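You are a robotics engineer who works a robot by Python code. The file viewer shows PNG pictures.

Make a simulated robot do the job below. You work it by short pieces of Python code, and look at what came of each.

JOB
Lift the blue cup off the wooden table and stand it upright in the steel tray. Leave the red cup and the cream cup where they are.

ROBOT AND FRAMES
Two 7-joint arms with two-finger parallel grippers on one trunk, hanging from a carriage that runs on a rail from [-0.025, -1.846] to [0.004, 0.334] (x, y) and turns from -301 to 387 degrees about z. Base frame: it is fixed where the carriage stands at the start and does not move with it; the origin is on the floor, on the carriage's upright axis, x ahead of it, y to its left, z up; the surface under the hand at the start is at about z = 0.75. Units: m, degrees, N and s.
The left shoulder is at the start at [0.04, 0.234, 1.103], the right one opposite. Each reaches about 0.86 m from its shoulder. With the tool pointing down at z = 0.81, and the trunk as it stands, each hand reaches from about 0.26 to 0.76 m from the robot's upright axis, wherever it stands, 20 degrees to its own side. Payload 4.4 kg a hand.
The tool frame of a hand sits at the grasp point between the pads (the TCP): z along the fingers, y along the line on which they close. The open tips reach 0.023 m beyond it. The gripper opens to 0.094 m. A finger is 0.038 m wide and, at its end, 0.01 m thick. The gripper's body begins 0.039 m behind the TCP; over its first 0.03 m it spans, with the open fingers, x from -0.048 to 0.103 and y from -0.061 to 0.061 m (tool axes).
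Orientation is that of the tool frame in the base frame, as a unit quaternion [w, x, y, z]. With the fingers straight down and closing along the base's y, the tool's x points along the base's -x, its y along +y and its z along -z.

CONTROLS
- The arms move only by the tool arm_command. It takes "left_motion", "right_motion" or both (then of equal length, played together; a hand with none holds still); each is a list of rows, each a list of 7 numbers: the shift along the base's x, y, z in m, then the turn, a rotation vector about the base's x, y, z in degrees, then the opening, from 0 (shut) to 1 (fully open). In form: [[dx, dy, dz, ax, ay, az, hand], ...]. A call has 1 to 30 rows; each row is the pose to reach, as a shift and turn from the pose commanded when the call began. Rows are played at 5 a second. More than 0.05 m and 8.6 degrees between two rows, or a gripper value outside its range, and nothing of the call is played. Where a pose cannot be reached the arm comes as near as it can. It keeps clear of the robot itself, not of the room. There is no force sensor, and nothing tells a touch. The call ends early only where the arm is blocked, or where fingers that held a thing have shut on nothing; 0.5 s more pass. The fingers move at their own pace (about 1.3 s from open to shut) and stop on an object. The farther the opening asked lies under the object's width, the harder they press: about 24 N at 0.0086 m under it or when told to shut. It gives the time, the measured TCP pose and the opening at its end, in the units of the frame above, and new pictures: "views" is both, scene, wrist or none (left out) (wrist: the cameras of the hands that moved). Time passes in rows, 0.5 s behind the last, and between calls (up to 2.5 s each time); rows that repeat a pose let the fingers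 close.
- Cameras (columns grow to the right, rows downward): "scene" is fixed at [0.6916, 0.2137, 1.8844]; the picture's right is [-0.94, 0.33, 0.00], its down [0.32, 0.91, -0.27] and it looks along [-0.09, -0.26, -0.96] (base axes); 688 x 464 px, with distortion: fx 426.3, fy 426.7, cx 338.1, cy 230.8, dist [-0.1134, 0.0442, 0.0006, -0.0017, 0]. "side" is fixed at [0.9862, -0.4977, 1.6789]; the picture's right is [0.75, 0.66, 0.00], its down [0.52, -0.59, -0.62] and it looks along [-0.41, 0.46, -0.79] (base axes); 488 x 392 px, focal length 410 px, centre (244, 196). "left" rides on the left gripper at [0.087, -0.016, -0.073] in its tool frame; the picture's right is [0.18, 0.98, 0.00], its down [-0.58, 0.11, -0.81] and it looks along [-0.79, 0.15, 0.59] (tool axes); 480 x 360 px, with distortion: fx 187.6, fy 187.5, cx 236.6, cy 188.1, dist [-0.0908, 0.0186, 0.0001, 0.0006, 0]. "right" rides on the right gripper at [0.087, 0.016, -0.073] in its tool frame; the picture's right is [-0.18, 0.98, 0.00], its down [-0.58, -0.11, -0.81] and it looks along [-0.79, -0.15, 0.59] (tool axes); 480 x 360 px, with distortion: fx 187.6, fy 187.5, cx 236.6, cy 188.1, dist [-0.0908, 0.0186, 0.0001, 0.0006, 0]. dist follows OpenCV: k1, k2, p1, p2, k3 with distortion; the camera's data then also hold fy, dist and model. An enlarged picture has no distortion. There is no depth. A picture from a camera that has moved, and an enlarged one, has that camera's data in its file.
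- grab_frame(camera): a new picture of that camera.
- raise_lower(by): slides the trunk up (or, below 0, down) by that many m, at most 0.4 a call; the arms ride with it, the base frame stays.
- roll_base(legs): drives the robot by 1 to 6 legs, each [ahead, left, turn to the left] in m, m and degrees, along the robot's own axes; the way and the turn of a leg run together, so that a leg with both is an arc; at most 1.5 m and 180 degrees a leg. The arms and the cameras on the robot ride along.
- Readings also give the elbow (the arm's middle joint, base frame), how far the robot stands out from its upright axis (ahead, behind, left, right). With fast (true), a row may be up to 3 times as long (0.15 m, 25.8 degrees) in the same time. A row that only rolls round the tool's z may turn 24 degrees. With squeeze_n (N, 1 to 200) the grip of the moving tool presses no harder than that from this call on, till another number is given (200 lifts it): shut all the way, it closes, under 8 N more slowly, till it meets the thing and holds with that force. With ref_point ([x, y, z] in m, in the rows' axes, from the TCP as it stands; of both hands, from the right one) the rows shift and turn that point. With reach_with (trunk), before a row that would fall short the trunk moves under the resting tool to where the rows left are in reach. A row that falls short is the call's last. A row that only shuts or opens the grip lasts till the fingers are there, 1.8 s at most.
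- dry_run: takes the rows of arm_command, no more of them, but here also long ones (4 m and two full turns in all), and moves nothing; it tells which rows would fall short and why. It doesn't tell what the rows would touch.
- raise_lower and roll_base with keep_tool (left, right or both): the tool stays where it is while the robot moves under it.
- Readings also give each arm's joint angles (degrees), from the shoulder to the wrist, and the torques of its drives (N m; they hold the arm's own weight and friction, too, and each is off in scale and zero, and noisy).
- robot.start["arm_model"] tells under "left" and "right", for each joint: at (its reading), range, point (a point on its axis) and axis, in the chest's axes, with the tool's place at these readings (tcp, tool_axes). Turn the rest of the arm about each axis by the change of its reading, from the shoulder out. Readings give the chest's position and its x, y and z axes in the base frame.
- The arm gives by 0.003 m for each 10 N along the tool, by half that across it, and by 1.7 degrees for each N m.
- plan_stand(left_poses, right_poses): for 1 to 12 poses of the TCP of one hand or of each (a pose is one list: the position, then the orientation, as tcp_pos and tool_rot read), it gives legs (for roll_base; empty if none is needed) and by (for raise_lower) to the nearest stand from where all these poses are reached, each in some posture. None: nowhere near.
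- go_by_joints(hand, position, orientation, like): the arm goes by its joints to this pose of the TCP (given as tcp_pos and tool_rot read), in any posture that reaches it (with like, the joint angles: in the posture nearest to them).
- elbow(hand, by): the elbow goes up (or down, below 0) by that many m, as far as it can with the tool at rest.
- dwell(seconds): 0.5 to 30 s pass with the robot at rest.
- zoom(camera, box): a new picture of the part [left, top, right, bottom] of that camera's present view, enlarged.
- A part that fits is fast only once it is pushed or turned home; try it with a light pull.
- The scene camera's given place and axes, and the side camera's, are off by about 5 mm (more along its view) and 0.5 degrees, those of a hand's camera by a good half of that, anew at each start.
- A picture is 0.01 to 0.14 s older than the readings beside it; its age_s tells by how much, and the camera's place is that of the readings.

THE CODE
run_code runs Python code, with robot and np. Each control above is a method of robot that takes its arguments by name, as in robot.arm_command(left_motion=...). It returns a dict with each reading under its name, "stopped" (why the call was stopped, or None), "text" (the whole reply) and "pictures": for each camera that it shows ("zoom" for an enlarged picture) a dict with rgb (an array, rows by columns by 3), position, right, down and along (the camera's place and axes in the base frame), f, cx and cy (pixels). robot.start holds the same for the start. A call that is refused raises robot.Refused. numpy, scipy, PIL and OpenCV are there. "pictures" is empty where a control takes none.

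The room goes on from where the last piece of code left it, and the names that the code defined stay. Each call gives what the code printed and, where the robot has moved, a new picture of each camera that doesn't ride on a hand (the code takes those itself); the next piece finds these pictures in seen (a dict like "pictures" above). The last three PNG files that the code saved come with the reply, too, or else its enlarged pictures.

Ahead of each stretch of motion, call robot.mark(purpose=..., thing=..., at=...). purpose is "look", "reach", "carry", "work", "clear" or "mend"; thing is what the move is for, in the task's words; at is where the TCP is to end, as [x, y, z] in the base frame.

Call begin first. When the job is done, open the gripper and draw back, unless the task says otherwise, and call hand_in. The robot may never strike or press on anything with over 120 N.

Request:
begin()

```text
The code runs in /workdir/runs/start0.
t: 0.0
left_tcp_pos: [0.3504, 0.4672, 0.9956]
left_tool_rot: [0.0, 0.0, 1.0, 0.0]
left_grip_width: 0.0941
left_joint angles: [42.3, 92.8, -34.0, 122.8, 96.3, -95.9, 31.4]
left_joint torques: [5.57, 17.13, 8.34, -0.12, -0.12, 0.06, 0.02]
left_elbow: [0.0577, 0.6095, 1.1197]
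right_tcp_pos: [0.5381, -0.2658, 1.0204]
right_tool_rot: [0.0, 0.0, 1.0, 0.0]
right_grip_width: 0.0941
right_joint angles: [75.5, 43.4, -55.8, 98.4, 82.3, -115.2, 50.1]
right_joint torques: [21.32, 1.84, 9.36, 1.68, 0.1, 0.03, 0.1]
right_elbow: [0.3263, -0.4737, 1.0493]
trunk travel left (down, up): [-0.24, 0.53]
robot x, y, heading: [-0.0007, 0.0014, 0.2]
stands out: [0.594, 0.094, 0.68, 0.556]
chest position: [-0.0002, -0.0, 1.103]
chest axes: [[1.0, 0.0, 0.0], [0.0, 1.0, 0.0], [0.0, 0.0, 1.0]]
at 0 s; pictures: scene, side
```

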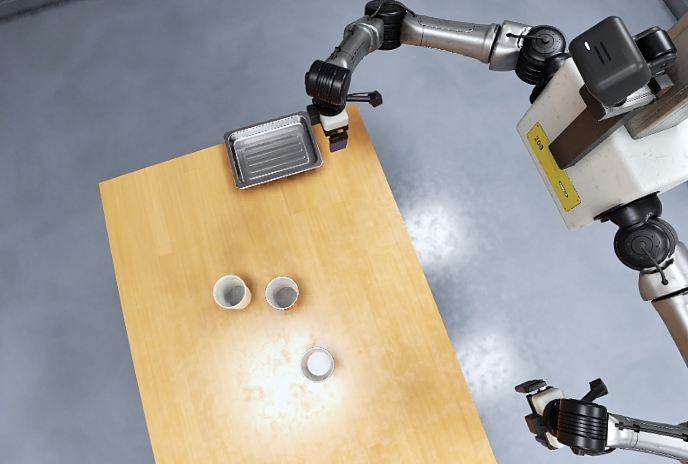

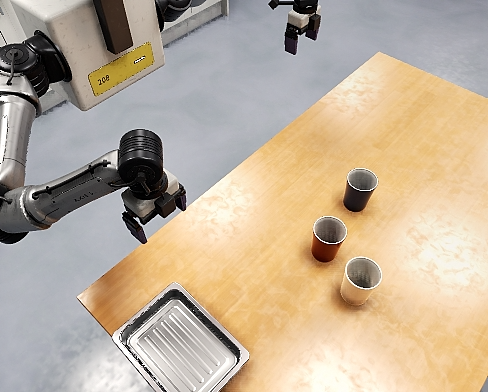

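```python
from PIL import Image
print(robot.start.keys())
print(robot.start['text'])
print(robot.start['arm_model'])
for k,v in robot.start['pictures'].items():
    print(k,{a:b for a,b in v.items() if a!='rgb'})
z1=robot.zoom(camera='side',box=[290,150,410,320])
z2=robot.zoom(camera='scene',box=[200,255,360,400])
z3=robot.zoom(camera='scene',box=[205,90,365,210])
for z in (z1,z2,z3):
    p=z['pictures']['zoom'];print({a:b for a,b in p.items() if a!='rgb'},p['rgb'].shape)
```

```text
dict_keys(['stopped', 'text', 't', 'left_tcp_pos', 'left_tool_rot', 'left_grip_width', 'left_joint angles', 'left_joint torques', 'left_elbow', 'right_tcp_pos', 'right_tool_rot', 'right_grip_width', 'right_joint angles', 'right_joint torques', 'right_elbow', 'trunk travel left (down, up)', 'robot x, y, heading', 'stands out', 'chest position', 'chest axes', 'pictures', 'arm_model'])
t: 0.0
left_tcp_pos: [0.3504, 0.4672, 0.9956]
left_tool_rot: [0.0, 0.0, 1.0, 0.0]
left_grip_width: 0.0941
left_joint angles: [42.3, 92.8, -34.0, 122.8, 96.3, -95.9, 31.4]
left_joint torques: [5.57, 17.13, 8.34, -0.12, -0.12, 0.06, 0.02]
left_elbow: [0.0577, 0.6095, 1.1197]
right_tcp_pos: [0.5381, -0.2658, 1.0204]
right_tool_rot: [0.0, 0.0, 1.0, 0.0]
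right_grip_width: 0.0941
right_joint angles: [75.5, 43.4, -55.8, 98.4, 82.3, -115.2, 50.1]
right_joint torques: [21.32, 1.84, 9.36, 1.68, 0.1, 0.03, 0.1]
right_elbow: [0.3263, -0.4737, 1.0493]
trunk travel left (down, up): [-0.24, 0.53]
robot x, y, heading: [-0.0007, 0.0014, 0.2]
stands out: [0.594, 0.094, 0.68, 0.556]
chest position: [-0.0002, -0.0, 1.103]
chest axes: [[1.0, 0.0, 0.0], [0.0, 1.0, 0.0], [0.0, 0.0, 1.0]]
{'left': {'at': [42.32, 92.78, -34.04, 122.84, 96.27, -95.86, 31.43], 'range': [[-66.0, 170.0], [-23.0, 147.0], [-147.0, 147.0], [2.0, 144.0], [-164.0, 164.0], [-115.0, 115.0], [-172.0, 172.0]], 'point': [[0.04, 0.1614, 0.0], [0.04, 0.2344, 0.0], [0.0363, 0.3466, 0.004], [0.0587, 0.6093, 0.018], [0.163, 0.5819, 0.032], [0.3509, 0.4671, 0.0546], [0.3509, 0.4671, -0.0004]], 'axis': [[0.0, -1.0, 0.0], [0.7394, 0.0, 0.6733], [0.0327, -0.9988, -0.0359], [0.1435, 0.0402, -0.9888], [-0.8488, 0.5188, -0.1021], [-0.5215, -0.8533, 0.0], [0.0, 0.0, 1.0]], 'slides': [False, False, False, False, False, False, False], 'tcp': [0.3509, 0.4671, -0.1074], 'tool_axes': [[-1.0, 0.0, 0.0], [0.0, 1.0, 0.0], [0.0, 0.0, -1.0]]}, 'right': {'at': [75.51, 43.39, -55.75, 98.43, 82.27, -115.17, 50.12], 'range': [[-66.0, 170.0], [-23.0, 147.0], [-147.0, 147.0], [2.0, 144.0], [-164.0, 164.0], [-115.0, 115.0], [-172.0, 172.0]], 'point': [[0.04, -0.1614, 0.0], [0.04, -0.2343, 0.0], [0.119, -0.3115, -0.0204], [0.3251, -0.4728, -0.0555], [0.4104, -0.4189, -0.015], [0.5388, -0.2651, 0.0791], [0.5388, -0.2652, 0.0241]], 'axis': [[0.0, -1.0, 0.0], [-0.2503, 0.0, -0.9682], [0.7036, -0.687, -0.1819], [-0.1674, -0.409, 0.8971], [0.58, 0.6949, 0.425], [0.7675, -0.6411, 0.0008], [0.0005, -0.0007, -1.0]], 'slides': [False, False, False, False, False, False, False], 'tcp': [0.5389, -0.2653, -0.0829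], 'tool_axes': [[-1.0, -0.0001, -0.0005], [-0.0001, 1.0, -0.0007], [0.0005, -0.0007, -1.0]]}}
scene {'position': array([0.6916, 0.2137, 1.8844]), 'right': array([-0.9446,  0.3283,  0.    ]), 'down': array([ 0.316 ,  0.9092, -0.2711]), 'along': array([-0.089 , -0.2561, -0.9625]), 'f': 426.3, 'cx': 338.1, 'cy': 230.8, 'fy': 426.7, 'dist': array([-0.1134,  0.0442,  0.0006, -0.0017,  0.    ]), 'model': 'radial', 'age_s': 0.019}
right {'position': array([ 0.4523, -0.2486,  1.0941]), 'right': array([ 1.856e-01,  9.826e-01, -1.000e-04]), 'down': array([ 0.5817, -0.1098,  0.8059]), 'along': array([ 0.7919, -0.1497, -0.5919]), 'f': 187.6, 'cx': 236.6, 'cy': 188.1, 'fy': 187.5, 'dist': array([-0.0908,  0.0186,  0.0001,  0.0006,  0.    ]), 'model': 'radial', 'age_s': 0.021}
left {'position': array([0.2639, 0.4506, 1.0675]), 'right': array([-1.834e-01,  9.830e-01,  3.000e-04]), 'down': array([0.5823, 0.1085, 0.8057]), 'along': array([ 0.792 ,  0.1479, -0.5923]), 'f': 187.6, 'cx': 236.6, 'cy': 188.1, 'fy': 187.5, 'dist': array([-0.0908,  0.0186,  0.0001,  0.0006,  0.    ]), 'model': 'radial', 'age_s': 0.035}
side {'position': array([ 0.9862, -0.4977,  1.6789]), 'right': array([0.7494, 0.6622, 0.    ]), 'down': array([ 0.5207, -0.5892, -0.6178]), 'along': array([-0.4091,  0.463 , -0.7863]), 'f': 410.3, 'cx': 244.0, 'cy': 196.0, 'age_s': 0.04}
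{'position': array([ 0.9862, -0.4977,  1.6789]), 'right': array([0.7494, 0.6622, 0.    ]), 'down': array([ 0.5207, -0.5892, -0.6178]), 'along': array([-0.4091,  0.463 , -0.7863]), 'f': 946.1, 'cx': -0.4, 'cy': 106.1, 'age_s': 0.04} (392, 488, 3)
{'position': array([0.6916, 0.2137, 1.8844]), 'right': array([-0.9446,  0.3283,  0.    ]), 'down': array([ 0.316 ,  0.9092, -0.2711]), 'along': array([-0.089 , -0.2561, -0.9625]), 'f': 1309.5, 'cx': 527.1, 'cy': -74.6, 'age_s': 0.019} (459, 688, 3)
{'position': array([0.6916, 0.2137, 1.8844]), 'right': array([-0.9446,  0.3283,  0.    ]), 'down': array([ 0.316 ,  0.9092, -0.2711]), 'along': array([-0.089 , -0.2561, -0.9625]), 'f': 1588.8, 'cx': 546.3, 'cy': 536.0, 'age_s': 0.019} (459, 688, 3)
at 0 s; pictures: 002_zoom.png, 003_zoom.png, 004_zoom.png
```

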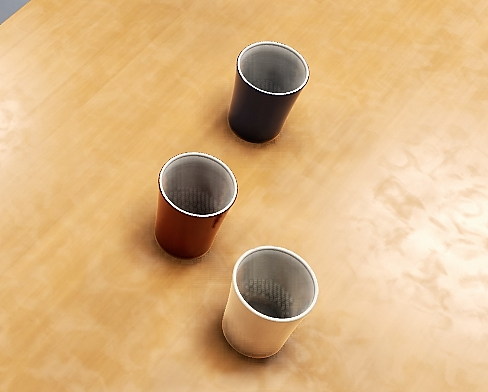

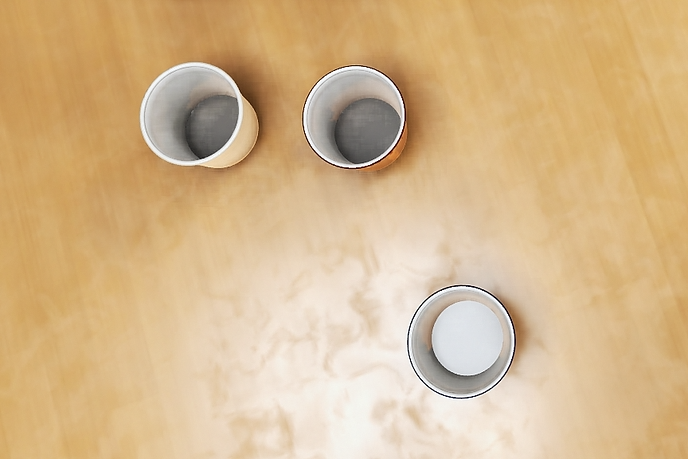

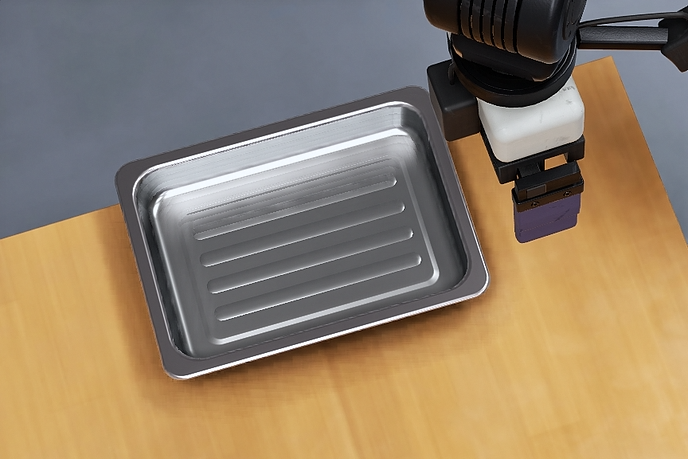

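```python
za=robot.zoom(camera='side',box=[325,160,400,220])['pictures']['zoom']
zb=robot.zoom(camera='scene',box=[262,325,376,401])['pictures']['zoom']
zc=robot.zoom(camera='side',box=[100,270,260,392])['pictures']['zoom']
for p in (za,zb,zc):
    print({a:b for a,b in p.items() if a!='rgb'},p['rgb'].shape)
```

```text
{'position': array([ 0.9862, -0.4977,  1.6789]), 'right': array([0.7494, 0.6622, 0.    ]), 'down': array([ 0.5207, -0.5892, -0.6178]), 'along': array([-0.4091,  0.463 , -0.7863]), 'f': 2669.6, 'cx': -527.0, 'cy': 235.0, 'age_s': 0.04} (392, 488, 3)
{'position': array([0.6916, 0.2137, 1.8844]), 'right': array([-0.9446,  0.3283,  0.    ]), 'down': array([ 0.316 ,  0.9092, -0.2711]), 'along': array([-0.089 , -0.2561, -0.9625]), 'f': 2482.9, 'cx': 456.5, 'cy': -551.1, 'age_s': 0.019} (459, 688, 3)
{'position': array([ 0.9862, -0.4977,  1.6789]), 'right': array([0.7494, 0.6622, 0.    ]), 'down': array([ 0.5207, -0.5892, -0.6178]), 'along': array([-0.4091,  0.463 , -0.7863]), 'f': 1251.4, 'cx': 439.2, 'cy': -205.8, 'age_s': 0.04} (392, 488, 3)
at 0 s; pictures: 005_zoom.png, 006_zoom.png, 007_zoom.png
```

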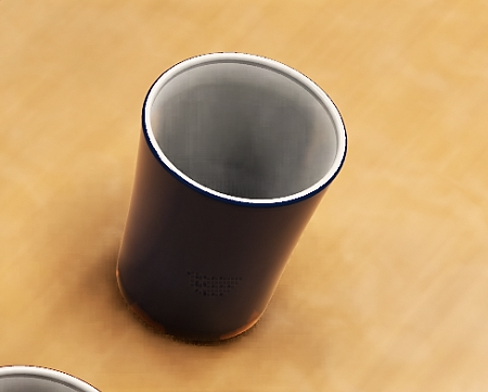

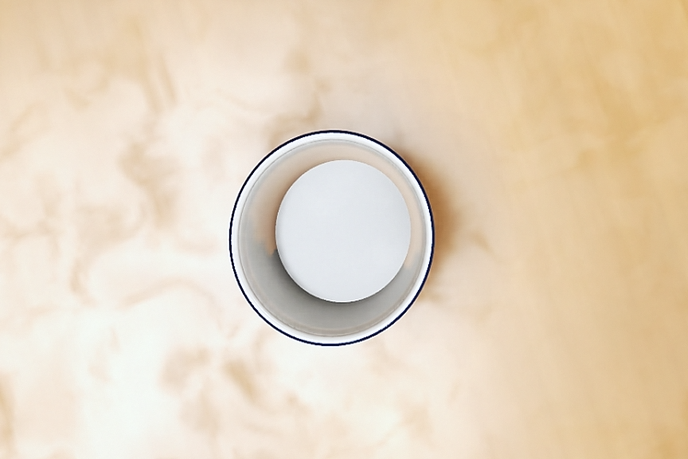

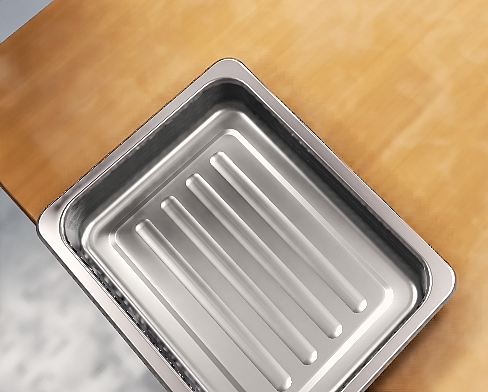

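```python
for k in ('left','right'):
    Image.fromarray(robot.start['pictures'][k]['rgb']).resize((960,720),Image.LANCZOS).save(k+'0.png')
```

```text
at 0 s; pictures: left0.png, right0.png
```

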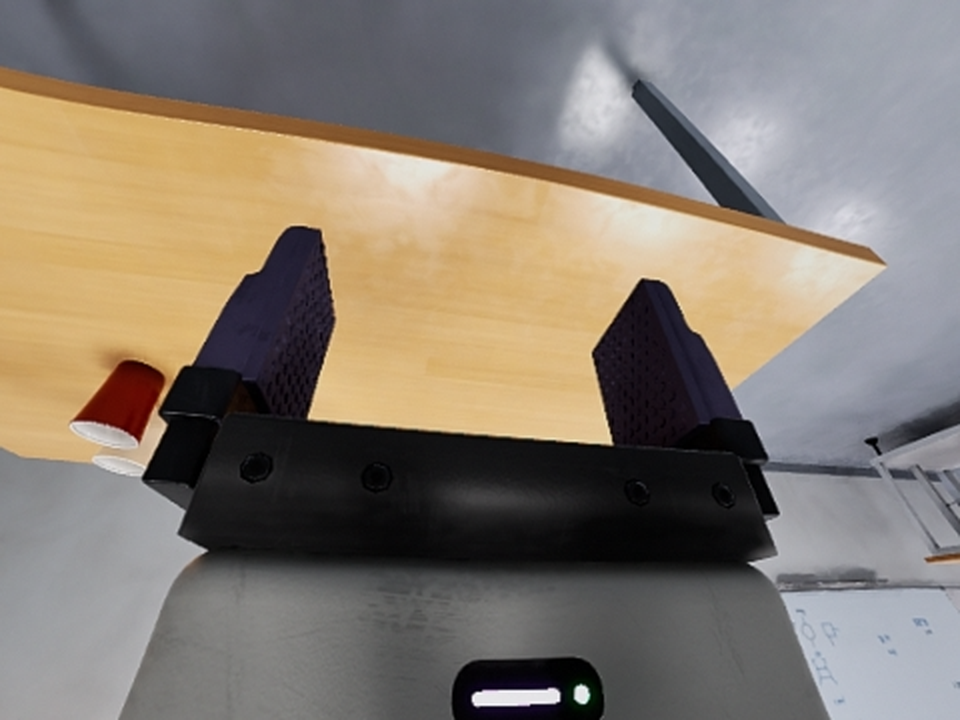

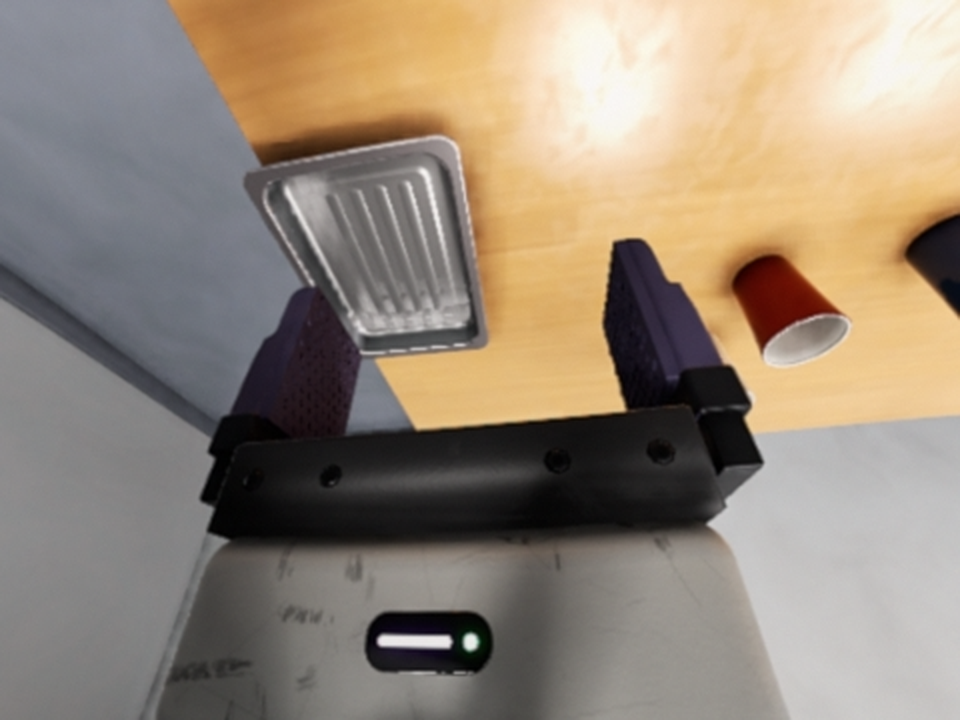

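```python
import cv2
from scipy.optimize import least_squares
from scipy.spatial.transform import Rotation as R
def ray(p,u,v):
    if 'dist' in p and p['dist'] is not None:
        K=np.array([[p['f'],0,p['cx']],[0,p.get('fy',p['f']),p['cy']],[0,0,1]])
        x,y=cv2.undistortPointsIter(np.array([[[u,v]]],float),K,np.array(p['dist']),None,None,(3,100,1e-9))[0,0]
    else:
        x,y=(u-p['cx'])/p['f'],(v-p['cy'])/p['f']
    d=p['along']+x*p['right']+y*p['down']
    return np.array(p['position']),d/np.linalg.norm(d)
def proj(p,P):
    P=np.atleast_2d(P)-p['position']
    x=P@p['right']/(P@p['along']);y=P@p['down']/(P@p['along'])
    if 'dist' in p:
        k1,k2,p1,p2,k3=p['dist'];r2=x*x+y*y;s=1+k1*r2+k2*r2*r2+k3*r2**3
        x,y=x*s+2*p1*x*y+p2*(r2+2*x*x),y*s+p1*(r2+2*y*y)+2*p2*x*y
    return np.c_[p['cx']+p['f']*x,p['cy']+p.get('fy',p['f'])*y]
def onz(p,u,v,z):
    o,d=ray(p,u,v);return o+d*(z-o[2])/d[2]
def tri(*obs):
    A=np.zeros((3,3));b=np.zeros(3);rs=[ray(*o) for o in obs]
    for o,d in rs:
        M=np.eye(3)-np.outer(d,d);A+=M;b+=M@o
    P=np.linalg.solve(A,b)
    return P.round(4),[round(float(np.linalg.norm(np.cross(P-o,d))),4) for o,d in rs]
Z1,Z2,Z3=[z['pictures']['zoom'] for z in (z1,z2,z3)]
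S=robot.start['pictures']
print('blue rim',tri((za,244.5,130),(zb,332,238)))
print('red rim',tri((Z1,198,184),(Z2,354.5,117)))
print('cream rim',tri((Z1,275.5,283.5),(Z2,191.5,114)))
print('table corner',tri((S['side'],77,297),(Z3,611,56)))
print('rib ends')
for a,b in [((219,156),(419,260)),((193,178),(410,233)),((167,201),(403,207)),((141,225),(394,181)),((360,306),(218,314)),((335,331),(210,287)),((310,358),(203,260))]:
    print(tri((zc,*a),(Z3,*b)))
print('tray corners',tri((zc,228,58),(Z3,487,291)),tri((zc,37,226),(Z3,424,88)),tri((zc,457,279),(Z3,170,378)))
zr=tri((za,244.5,130),(zb,332,238))[0][2]
for uv in [(229,238),(435,238),(332,130),(332,346)]: print(onz(zb,*uv,zr))
for uv in [(141,115),(347,143),(228,52),(255,208)]: print(onz(za,*uv,zr))
for uv in [(117,275),(130,308),(160,331),(200,342),(240,334),(262,312)]: print(onz(za,*uv,0.75))
```

```text
blue rim (array([0.7529, 0.2312, 0.8573]), [0.004, 0.004])
red rim (array([0.7782, 0.0443, 0.8572]), [0.003, 0.003])
cream rim (array([ 8.986e-01, -5.000e-04,  8.548e-01]), [0.003, 0.003])
table corner (array([ 0.4062, -0.4505,  0.7524]), [0.0014, 0.0014])
rib ends
(array([ 0.6092, -0.3295,  0.7526]), [0.0022, 0.0022])
(array([ 0.6081, -0.354 ,  0.7529]), [0.0015, 0.0015])
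(array([ 0.6061, -0.3784,  0.7507]), [0.0013, 0.0013])
(array([ 0.6056, -0.4029,  0.7501]), [0.0009, 0.0009])
(array([ 0.7683, -0.3376,  0.7532]), [0.0009, 0.0009])
(array([ 0.7674, -0.3614,  0.7537]), [0.0004, 0.0004])
(array([ 0.7665, -0.3856,  0.7527]), [0.0006, 0.0006])
tray corners (array([ 0.5691, -0.2755,  0.7816]), [0.0002, 0.0002]) (array([ 0.5614, -0.4561,  0.7791]), [0.0014, 0.0014]) (array([ 0.8138, -0.285 ,  0.784 ]), [0.0008, 0.0008])
[0.78756542 0.21641824 0.8573    ]
[0.71080555 0.24309648 0.8573    ]
[0.73622466 0.19076457 0.8573    ]
[0.76185806 0.26788295 0.8573    ]
[0.72084239 0.21196112 0.8573    ]
[0.79106063 0.25419192 0.8573    ]
[0.72904288 0.26505749 0.8573    ]
[0.78097557 0.20054622 0.8573    ]
[0.72872236 0.21911589 0.75      ]
[0.74283491 0.20760644 0.75      ]
[0.7592665 0.2056807 0.75     ]
[0.77529605 0.21205619 0.75      ]
[0.78591182 0.22709648 0.75      ]
[0.78682086 0.2435985  0.75      ]
at 0 s; pictures: none, as the robot has not moved
```

```python
def rows_to(d,rv,g0,g1,n):
    s=(1-np.cos(np.pi*np.arange(1,n+1)/n))/2
    return [[*map(float,np.array(d)*t),*map(float,np.array(rv)*t),float(g0+(g1-g0)*t)] for t in s]
p0=np.array(robot.start['left_tcp_pos'])
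for th in (10,15,20):
    r=robot.dry_run(left_motion=rows_to(np.array([0.752,0.231,0.843])-p0,[0,-th,0],1,1,16))
    print(th,r['text'])
th=20
q=(R.from_rotvec([0,-th,0],degrees=True)*R.from_quat([0,1,0,0])).as_quat();q=[q[3],*q[:3]]
print(robot.plan_stand(left_poses=[[0.687,-0.37,0.845,*q],[0.687,-0.37,0.99,*q]])['text'])
```

```text
10 every row is in reach
15 every row is in reach
20 every row is in reach
legs: [[-0.0039, -0.2899, 0.0], [0.0, 0.0, -30.0]]
by: 0.0
at 0 s; pictures: scene, side
```

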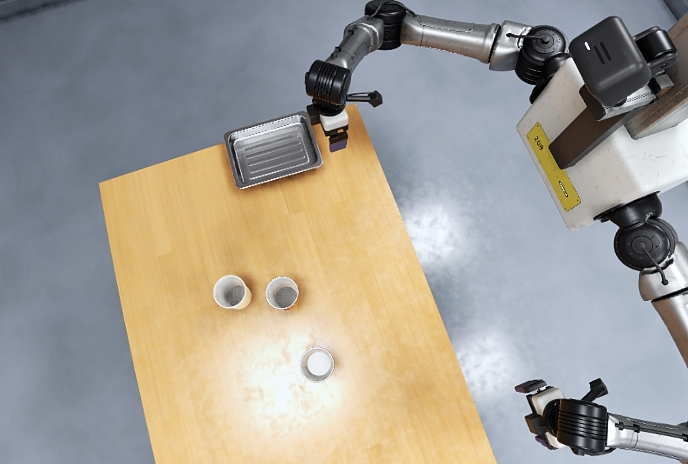

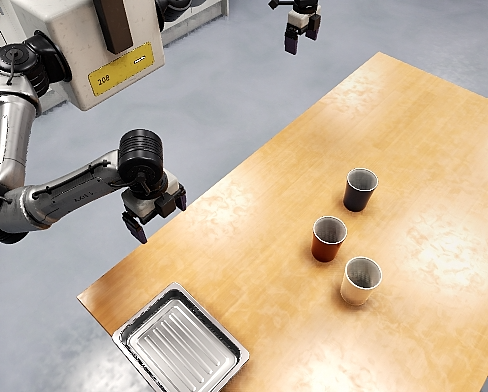

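```python
pre=np.array([0.734,0.231,0.912])
robot.mark(purpose='reach',thing='blue cup',at=[0.752,0.231,0.843])
r=robot.arm_command(left_motion=rows_to(pre-p0,[0,-15,0],1,1,16),views='wrist')
print(r['text'])
W=r['pictures']['left']
print({a:b for a,b in W.items() if a!='rgb'})
def circ(c,rad,n=72):
    t=np.linspace(0,2*np.pi,n,endpoint=False);return np.c_[c[0]+rad*np.cos(t),c[1]+rad*np.sin(t),np.full(n,c[2])]
def overlay(p,Ps,name,s=2):
    im=cv2.resize(p['rgb'],None,fx=s,fy=s,interpolation=cv2.INTER_CUBIC)
    for P in Ps:
        for u,v in proj(p,P): cv2.circle(im,(int(round(u*s)),int(round(v*s))),1,(0,255,0),-1)
    Image.fromarray(im).save(name)
overlay(W,[circ([0.752,0.231,0.857],0.041)],'w.png',3)
```

```text
t: 3.6
left_tcp_pos: [0.7352, 0.2307, 0.9108]
left_tool_rot: [0.128, 0.002, 0.992, -0.002]
left_grip_width: 0.0941
left_joint angles: [74.6, 21.1, -59.1, 52.9, 56.8, -87.0, 24.9]
left_joint torques: [21.26, 0.94, 6.21, 4.36, -0.4, 0.29, 0.09]
left_elbow: [0.3893, 0.3438, 1.0225]
right_tcp_pos: [0.5381, -0.2658, 1.0205]
right_tool_rot: [0.0, 0.0, 1.0, -0.001]
right_grip_width: 0.0941
right_joint angles: [75.5, 43.4, -55.8, 98.4, 82.3, -115.2, 50.1]
right_joint torques: [20.93, 2.42, 9.62, 2.2, 0.06, 0.0, 0.12]
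right_elbow: [0.3263, -0.4737, 1.0493]
left joints allow a turn about the tool's z of: [200.0, -190.0]
trunk travel left (down, up): [-0.24, 0.53]
robot x, y, heading: [-0.0007, 0.0014, 0.2]
stands out: [0.77, 0.094, 0.426, 0.556]
chest position: [-0.0002, -0.0001, 1.1031]
chest axes: [[1.0, 0.0, 0.0], [0.0, 1.0, -0.0001], [0.0, 0.0001, 1.0]]
{'position': array([0.6332, 0.2135, 0.9594]), 'right': array([-0.1761,  0.9832, -0.0474]), 'down': array([0.3581, 0.1088, 0.9272]), 'along': array([ 0.9169,  0.1464, -0.3713]), 'f': 187.6, 'cx': 236.6, 'cy': 188.1, 'fy': 187.5, 'dist': array([-0.0908,  0.0186,  0.0001,  0.0006,  0.    ]), 'model': 'radial', 'age_s': 0.033}
at 4 s; pictures: scene, side, w.png
```

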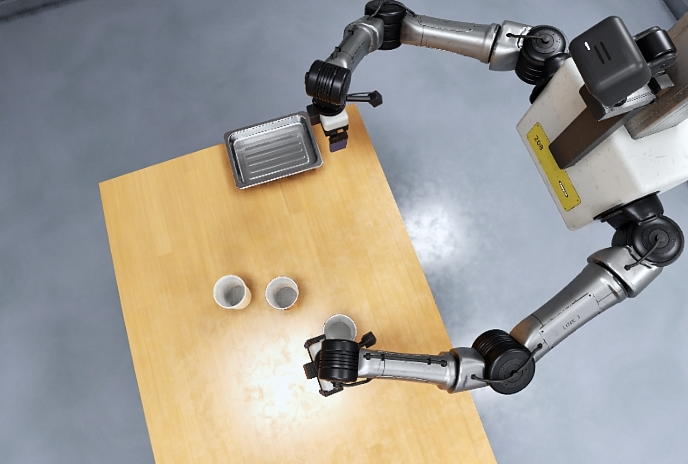

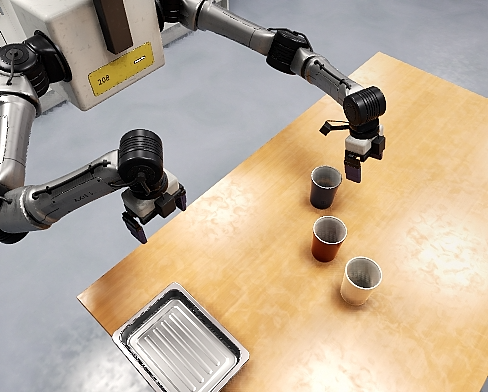

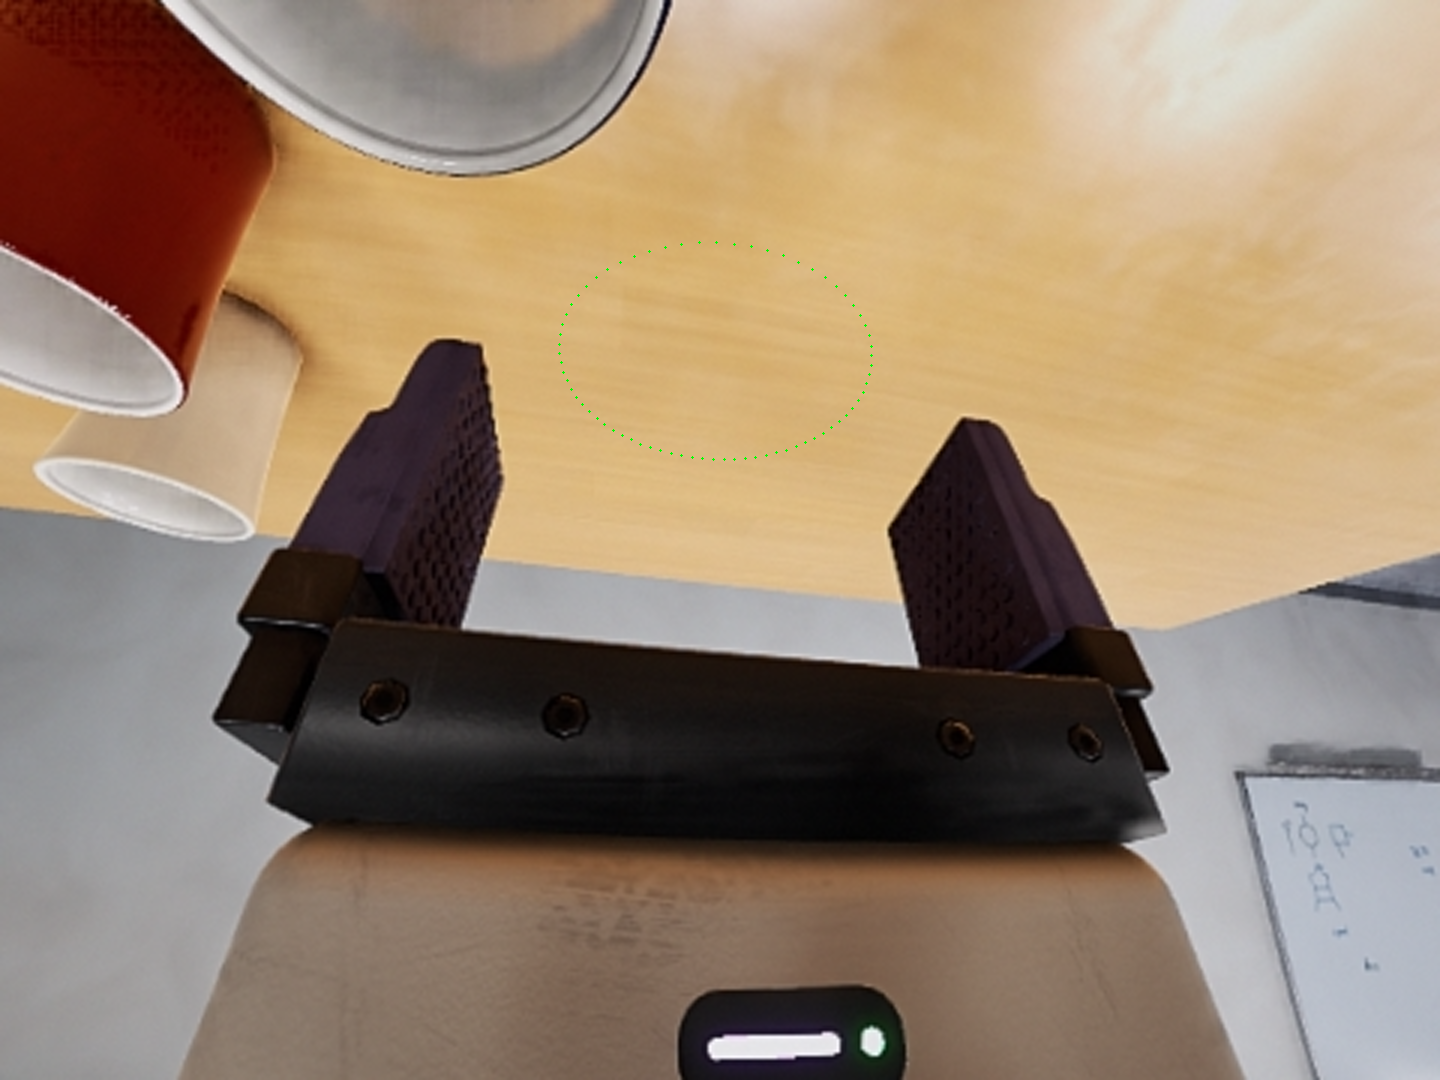

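```python
za2=robot.zoom(camera='side',box=[290,155,365,215])['pictures']['zoom']
zb2=robot.zoom(camera='scene',box=[282,295,396,371])['pictures']['zoom']
zd2=robot.zoom(camera='side',box=[290,150,410,320])['pictures']['zoom']
for p in (za2,zb2,zd2):
    print({a:b for a,b in p.items() if a in('f','cx','cy')},p['rgb'].shape)
```

```text
{'f': 2669.6, 'cx': -299.3, 'cy': 267.6} (392, 488, 3)
{'f': 2516.6, 'cx': 337.7, 'cy': -379.7} (459, 688, 3)
{'f': 946.1, 'cx': -0.4, 'cy': 106.1} (392, 488, 3)
at 4 s; pictures: 015_zoom.png, 016_zoom.png, 017_zoom.png
```

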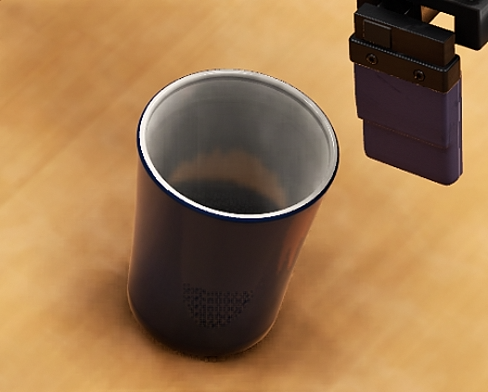

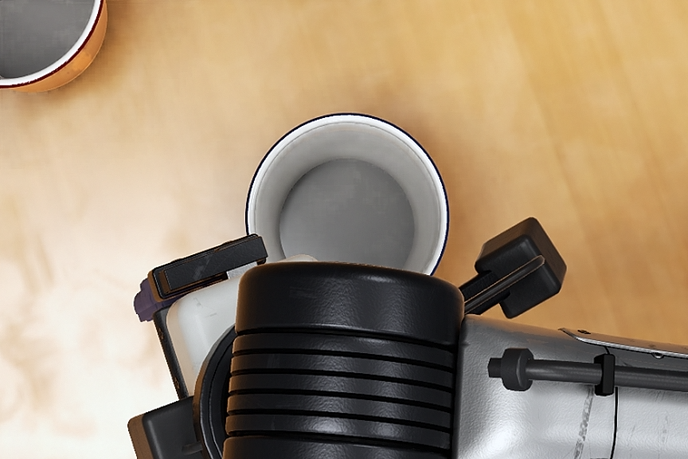

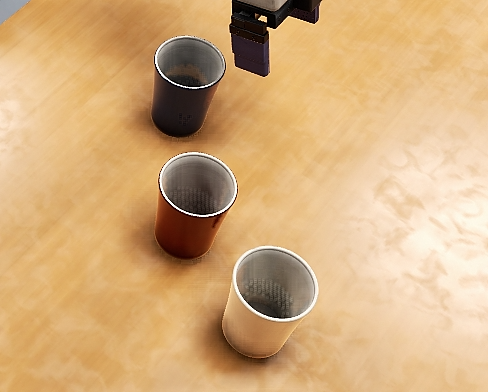

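```python
print(tri((za2,238,145),(zb2,348,217)))
def fitc(P):
    f=least_squares(lambda c:np.hypot(P[:,0]-c[0],P[:,1]-c[1])-c[2],[*P[:,:2].mean(0),0.04]);return f.x.round(4),np.abs(f.fun).max().round(4)
pw=np.array([(163,3),(215,55),(270,102),(330,140),(400,168),(470,177),(540,166),(600,127),(645,70),(672,5)])/3
ps=[(246,215),(270,148),(345,113),(420,143),(450,217),(435,272)]
pd=[(136,135),(165,85),(222,69),(300,92),(339,155),(315,203),(250,222),(170,193)]
for z in (0.852,0.857,0.862):
    print(z,[fitc(np.array([onz(p,*uv,z) for uv in pts])) for p,pts in ((W,pw),(zb2,ps),(za2,pd))])
def Rq(q): return R.from_quat([q[1],q[2],q[3],q[0]])
Rt=Rq(r['left_tool_rot']);pt=np.array(r['left_tcp_pos'])
tips=np.array([[x,y,0.023] for y in (-0.047,0.047) for x in (0.019,-0.019)])
print(proj(W,pt+Rt.apply(tips))*3)
print(proj(za2,pt+Rt.apply([[0.019,-0.057,0.023],[-0.019,-0.057,0.023]])))
W2=robot.grab_frame(camera='left')['pictures']['left']
print(np.abs(W2['rgb'].astype(int)-W['rgb']).mean())
overlay(W2,[pt+Rt.apply(tips)],'w.png',3)
```

```text
(array([0.6771, 0.176 , 0.8582]), [0.0037, 0.0037])
0.852 [(array([0.6677, 0.1675, 0.0431]), np.float64(0.0003)), (array([0.6735, 0.174 , 0.0408]), np.float64(0.0003)), (array([0.6778, 0.183 , 0.0411]), np.float64(0.0008))]
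0.857 [(array([0.6661, 0.1696, 0.0411]), np.float64(0.0003)), (array([0.6736, 0.1742, 0.0406]), np.float64(0.0003)), (array([0.6796, 0.1789, 0.0409]), np.float64(0.0008))]
0.862 [(array([0.6645, 0.1717, 0.0391]), np.float64(0.0003)), (array([0.6737, 0.1743, 0.0404]), np.float64(0.0003)), (array([0.6815, 0.1747, 0.0406]), np.float64(0.0008))]
[[494.57738856 350.02512097]
 [511.14150388 485.71995055]
 [943.9950928  420.76351395]
 [873.16500344 530.30679411]]
[[332.11006322 160.72045226]
 [417.91573854 193.00216655]]
1.9613503086419752
at 4 s; pictures: w.png
```

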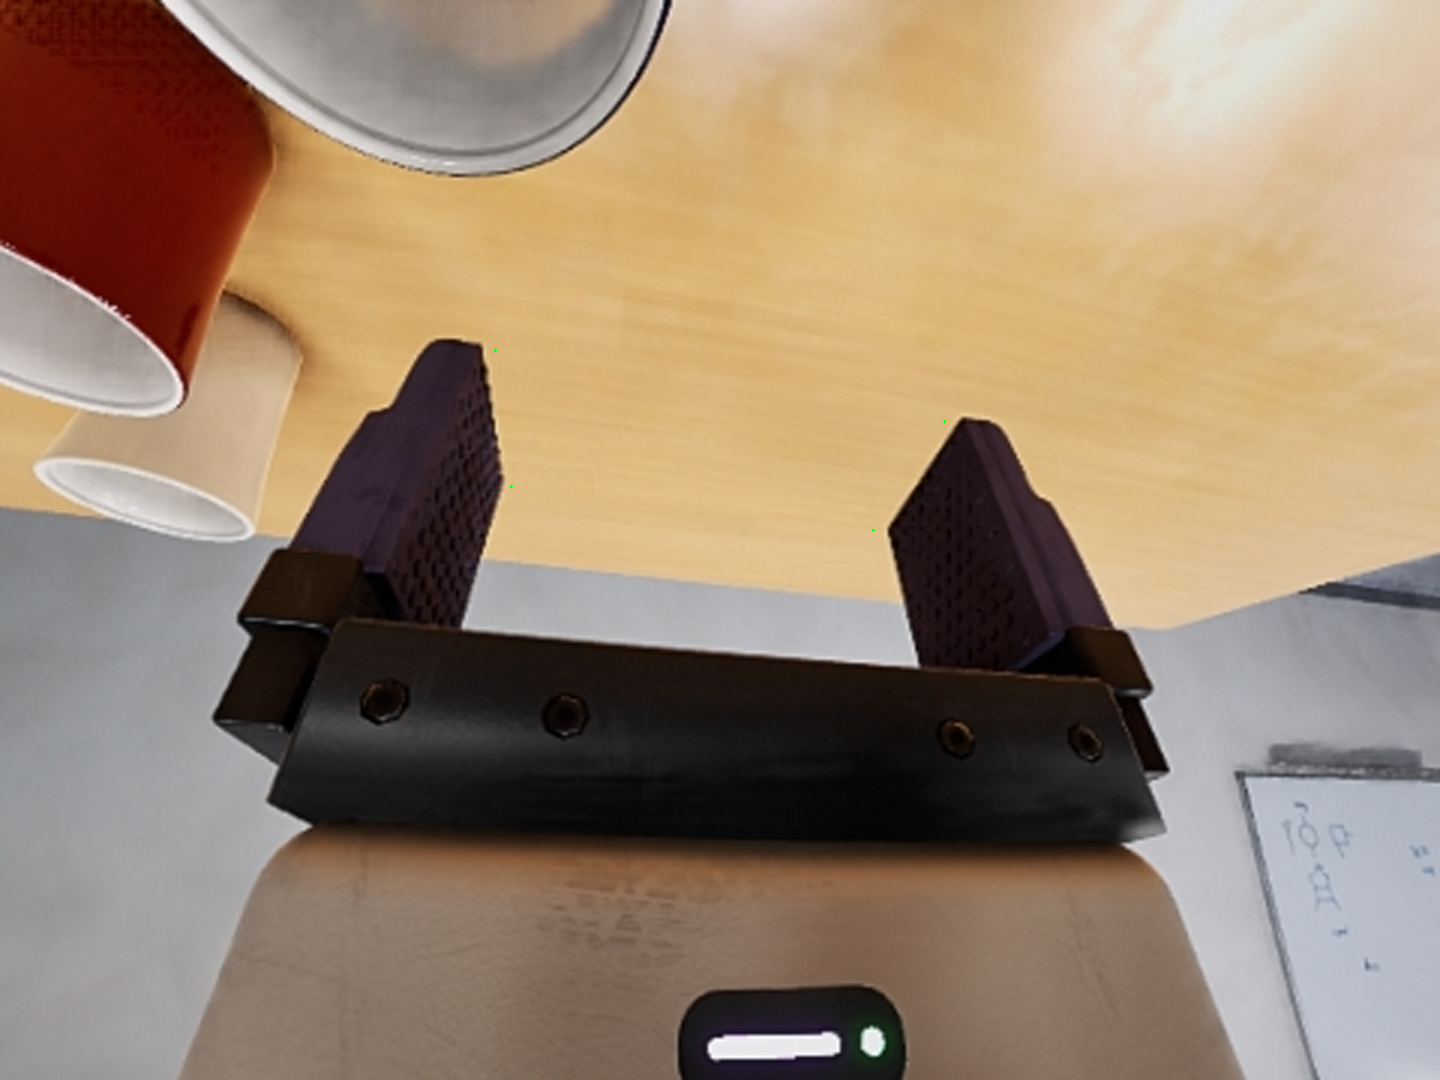

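```python
robot.mark(purpose='reach',thing='blue cup',at=[0.667,0.170,0.843])
pre2=np.array([0.653,0.170,0.899])
r=robot.arm_command(left_motion=rows_to(pre2-pt,[0,0,0],1,1,6),views='wrist')
print(r['stopped'],r['left_tcp_pos'],r['left_tool_rot'])
W=r['pictures']['left'];Rt=Rq(r['left_tool_rot']);pt=np.array(r['left_tcp_pos'])
overlay(W,[circ([0.667,0.170,0.857],0.041),pt+Rt.apply(tips)],'w.png',3)
```

```text
None [0.6515, 0.1692, 0.8998] [0.13, 0.0, 0.991, 0.001]
at 5 s; pictures: scene, side, w.png
```

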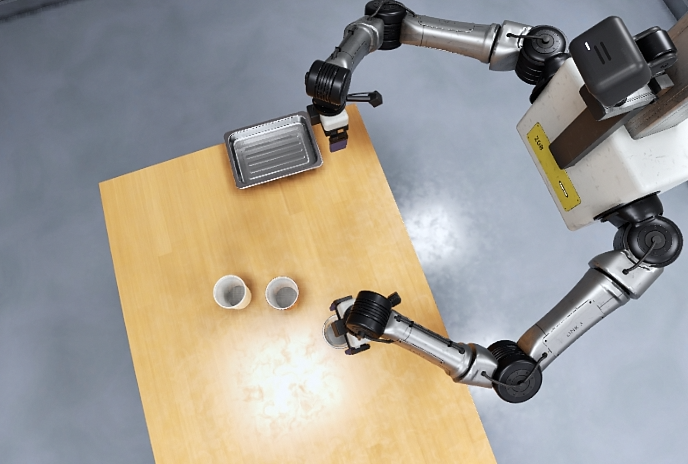

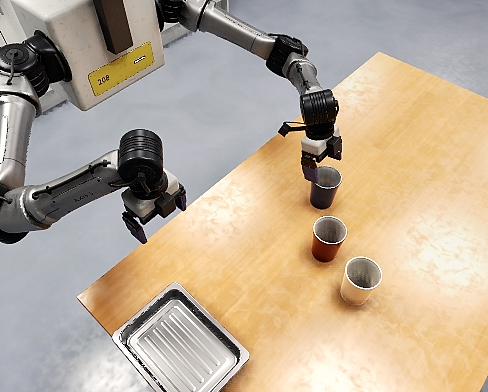

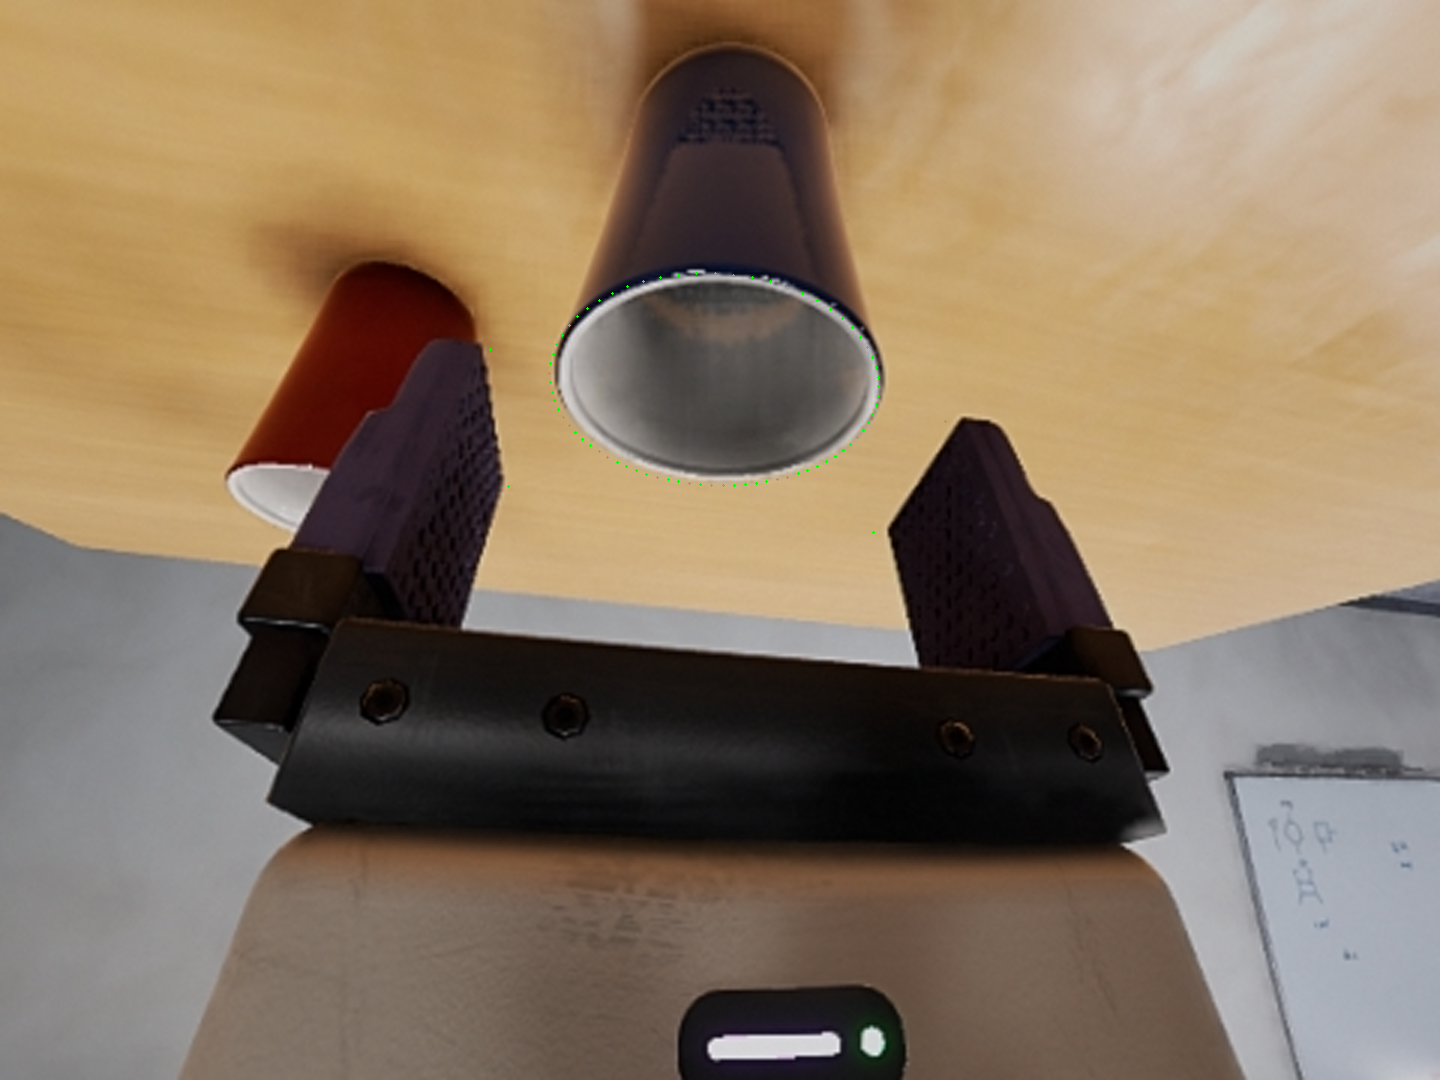

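```python
g=np.array([0.666,0.170,0.841])
robot.mark(purpose='reach',thing='blue cup',at=g.tolist())
rows=rows_to(g-pt,[0,0,0],1,1,5)
rows.append(rows[-1][:6]+[0.0])
r=robot.arm_command(left_motion=rows,squeeze_n=16,views='wrist')
print(r['text'])
W=r['pictures']['left'];Rt=Rq(r['left_tool_rot']);pt=np.array(r['left_tcp_pos']);Wg=W;pg=pt.copy()
overlay(W,[circ([0.666,0.170,0.855],0.041),circ([0.666,0.170,0.75],0.029)],'w.png',2)
```

```text
t: 8.0
left_tcp_pos: [0.6673, 0.1698, 0.8411]
left_tool_rot: [0.129, 0.0, 0.992, 0.0]
left_grip_width: 0.0799
left_joint angles: [63.5, 24.1, -60.2, 73.8, 51.7, -88.0, 40.4]
left_joint torques: [19.67, 0.77, 7.46, 4.26, -0.37, 0.16, 0.04]
left_elbow: [0.3612, 0.361, 0.9596]
right_tcp_pos: [0.5381, -0.2657, 1.0204]
right_tool_rot: [0.0, 0.0, 1.0, 0.0]
right_grip_width: 0.0941
right_joint angles: [75.5, 43.4, -55.8, 98.4, 82.3, -115.2, 50.1]
right_joint torques: [20.88, 2.04, 9.49, 2.02, 0.04, -0.01, 0.15]
right_elbow: [0.3263, -0.4737, 1.0493]
left joints allow a turn about the tool's z of: [220.0, -180.0]
trunk travel left (down, up): [-0.24, 0.53]
robot x, y, heading: [-0.0007, 0.0014, 0.2]
stands out: [0.701, 0.094, 0.447, 0.556]
chest position: [-0.0002, -0.0, 1.1031]
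chest axes: [[1.0, 0.0, 0.0], [0.0, 1.0, 0.0], [0.0, 0.0, 1.0]]
at 8 s; pictures: scene, side, w.png
```

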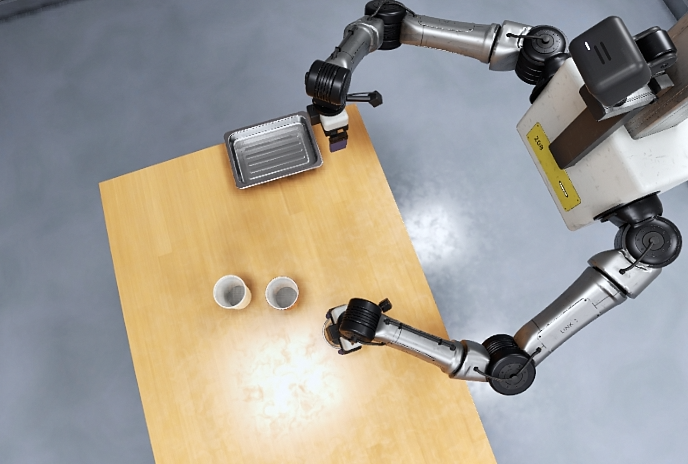

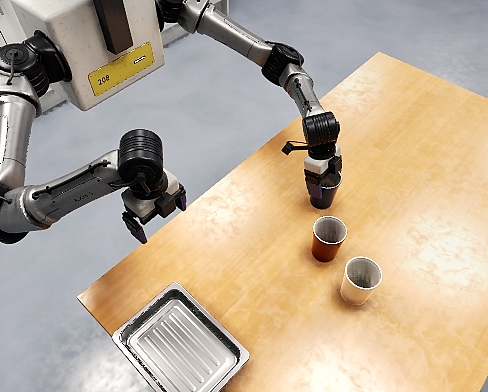

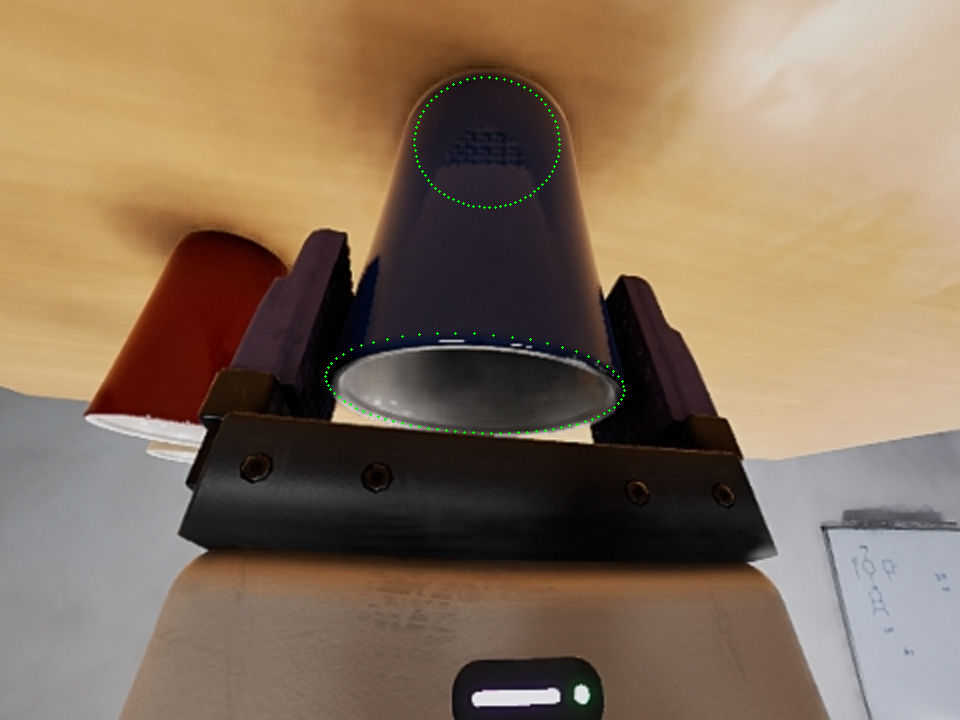

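```python
robot.mark(purpose='carry',thing='blue cup',at=[0.679,-0.372,0.845])
r=robot.arm_command(left_motion=rows_to([0.015,0,0.135],[0,0,0],0,0,7),views='wrist')
print(r['stopped'],r['left_tcp_pos'],r['left_tool_rot'],r['left_grip_width'],r['left_joint torques'])
W=r['pictures']['left'];Rt=Rq(r['left_tool_rot']);pt=np.array(r['left_tcp_pos'])
d=pt-pg
overlay(W,[circ(np.array([0.666,0.170,0.855])+d,0.041),circ(np.array([0.666,0.170,0.75])+d,0.029)],'w.png',2)
Rr=robot.zoom(camera='right',box=[100,55,270,190])['pictures']['zoom']
Image.fromarray(Rr['rgb']).resize((Rr['rgb'].shape[1]*2,Rr['rgb'].shape[0]*2),Image.LANCZOS).save('r.png')
```

```text
None [0.6806, 0.1715, 0.9745] [0.129, 0.0, 0.992, 0.0] 0.0799 [21.83, -0.25, 8.32, 4.45, -0.47, 0.3, 0.09]
at 10 s; pictures: scene, side, w.png, r.png
```

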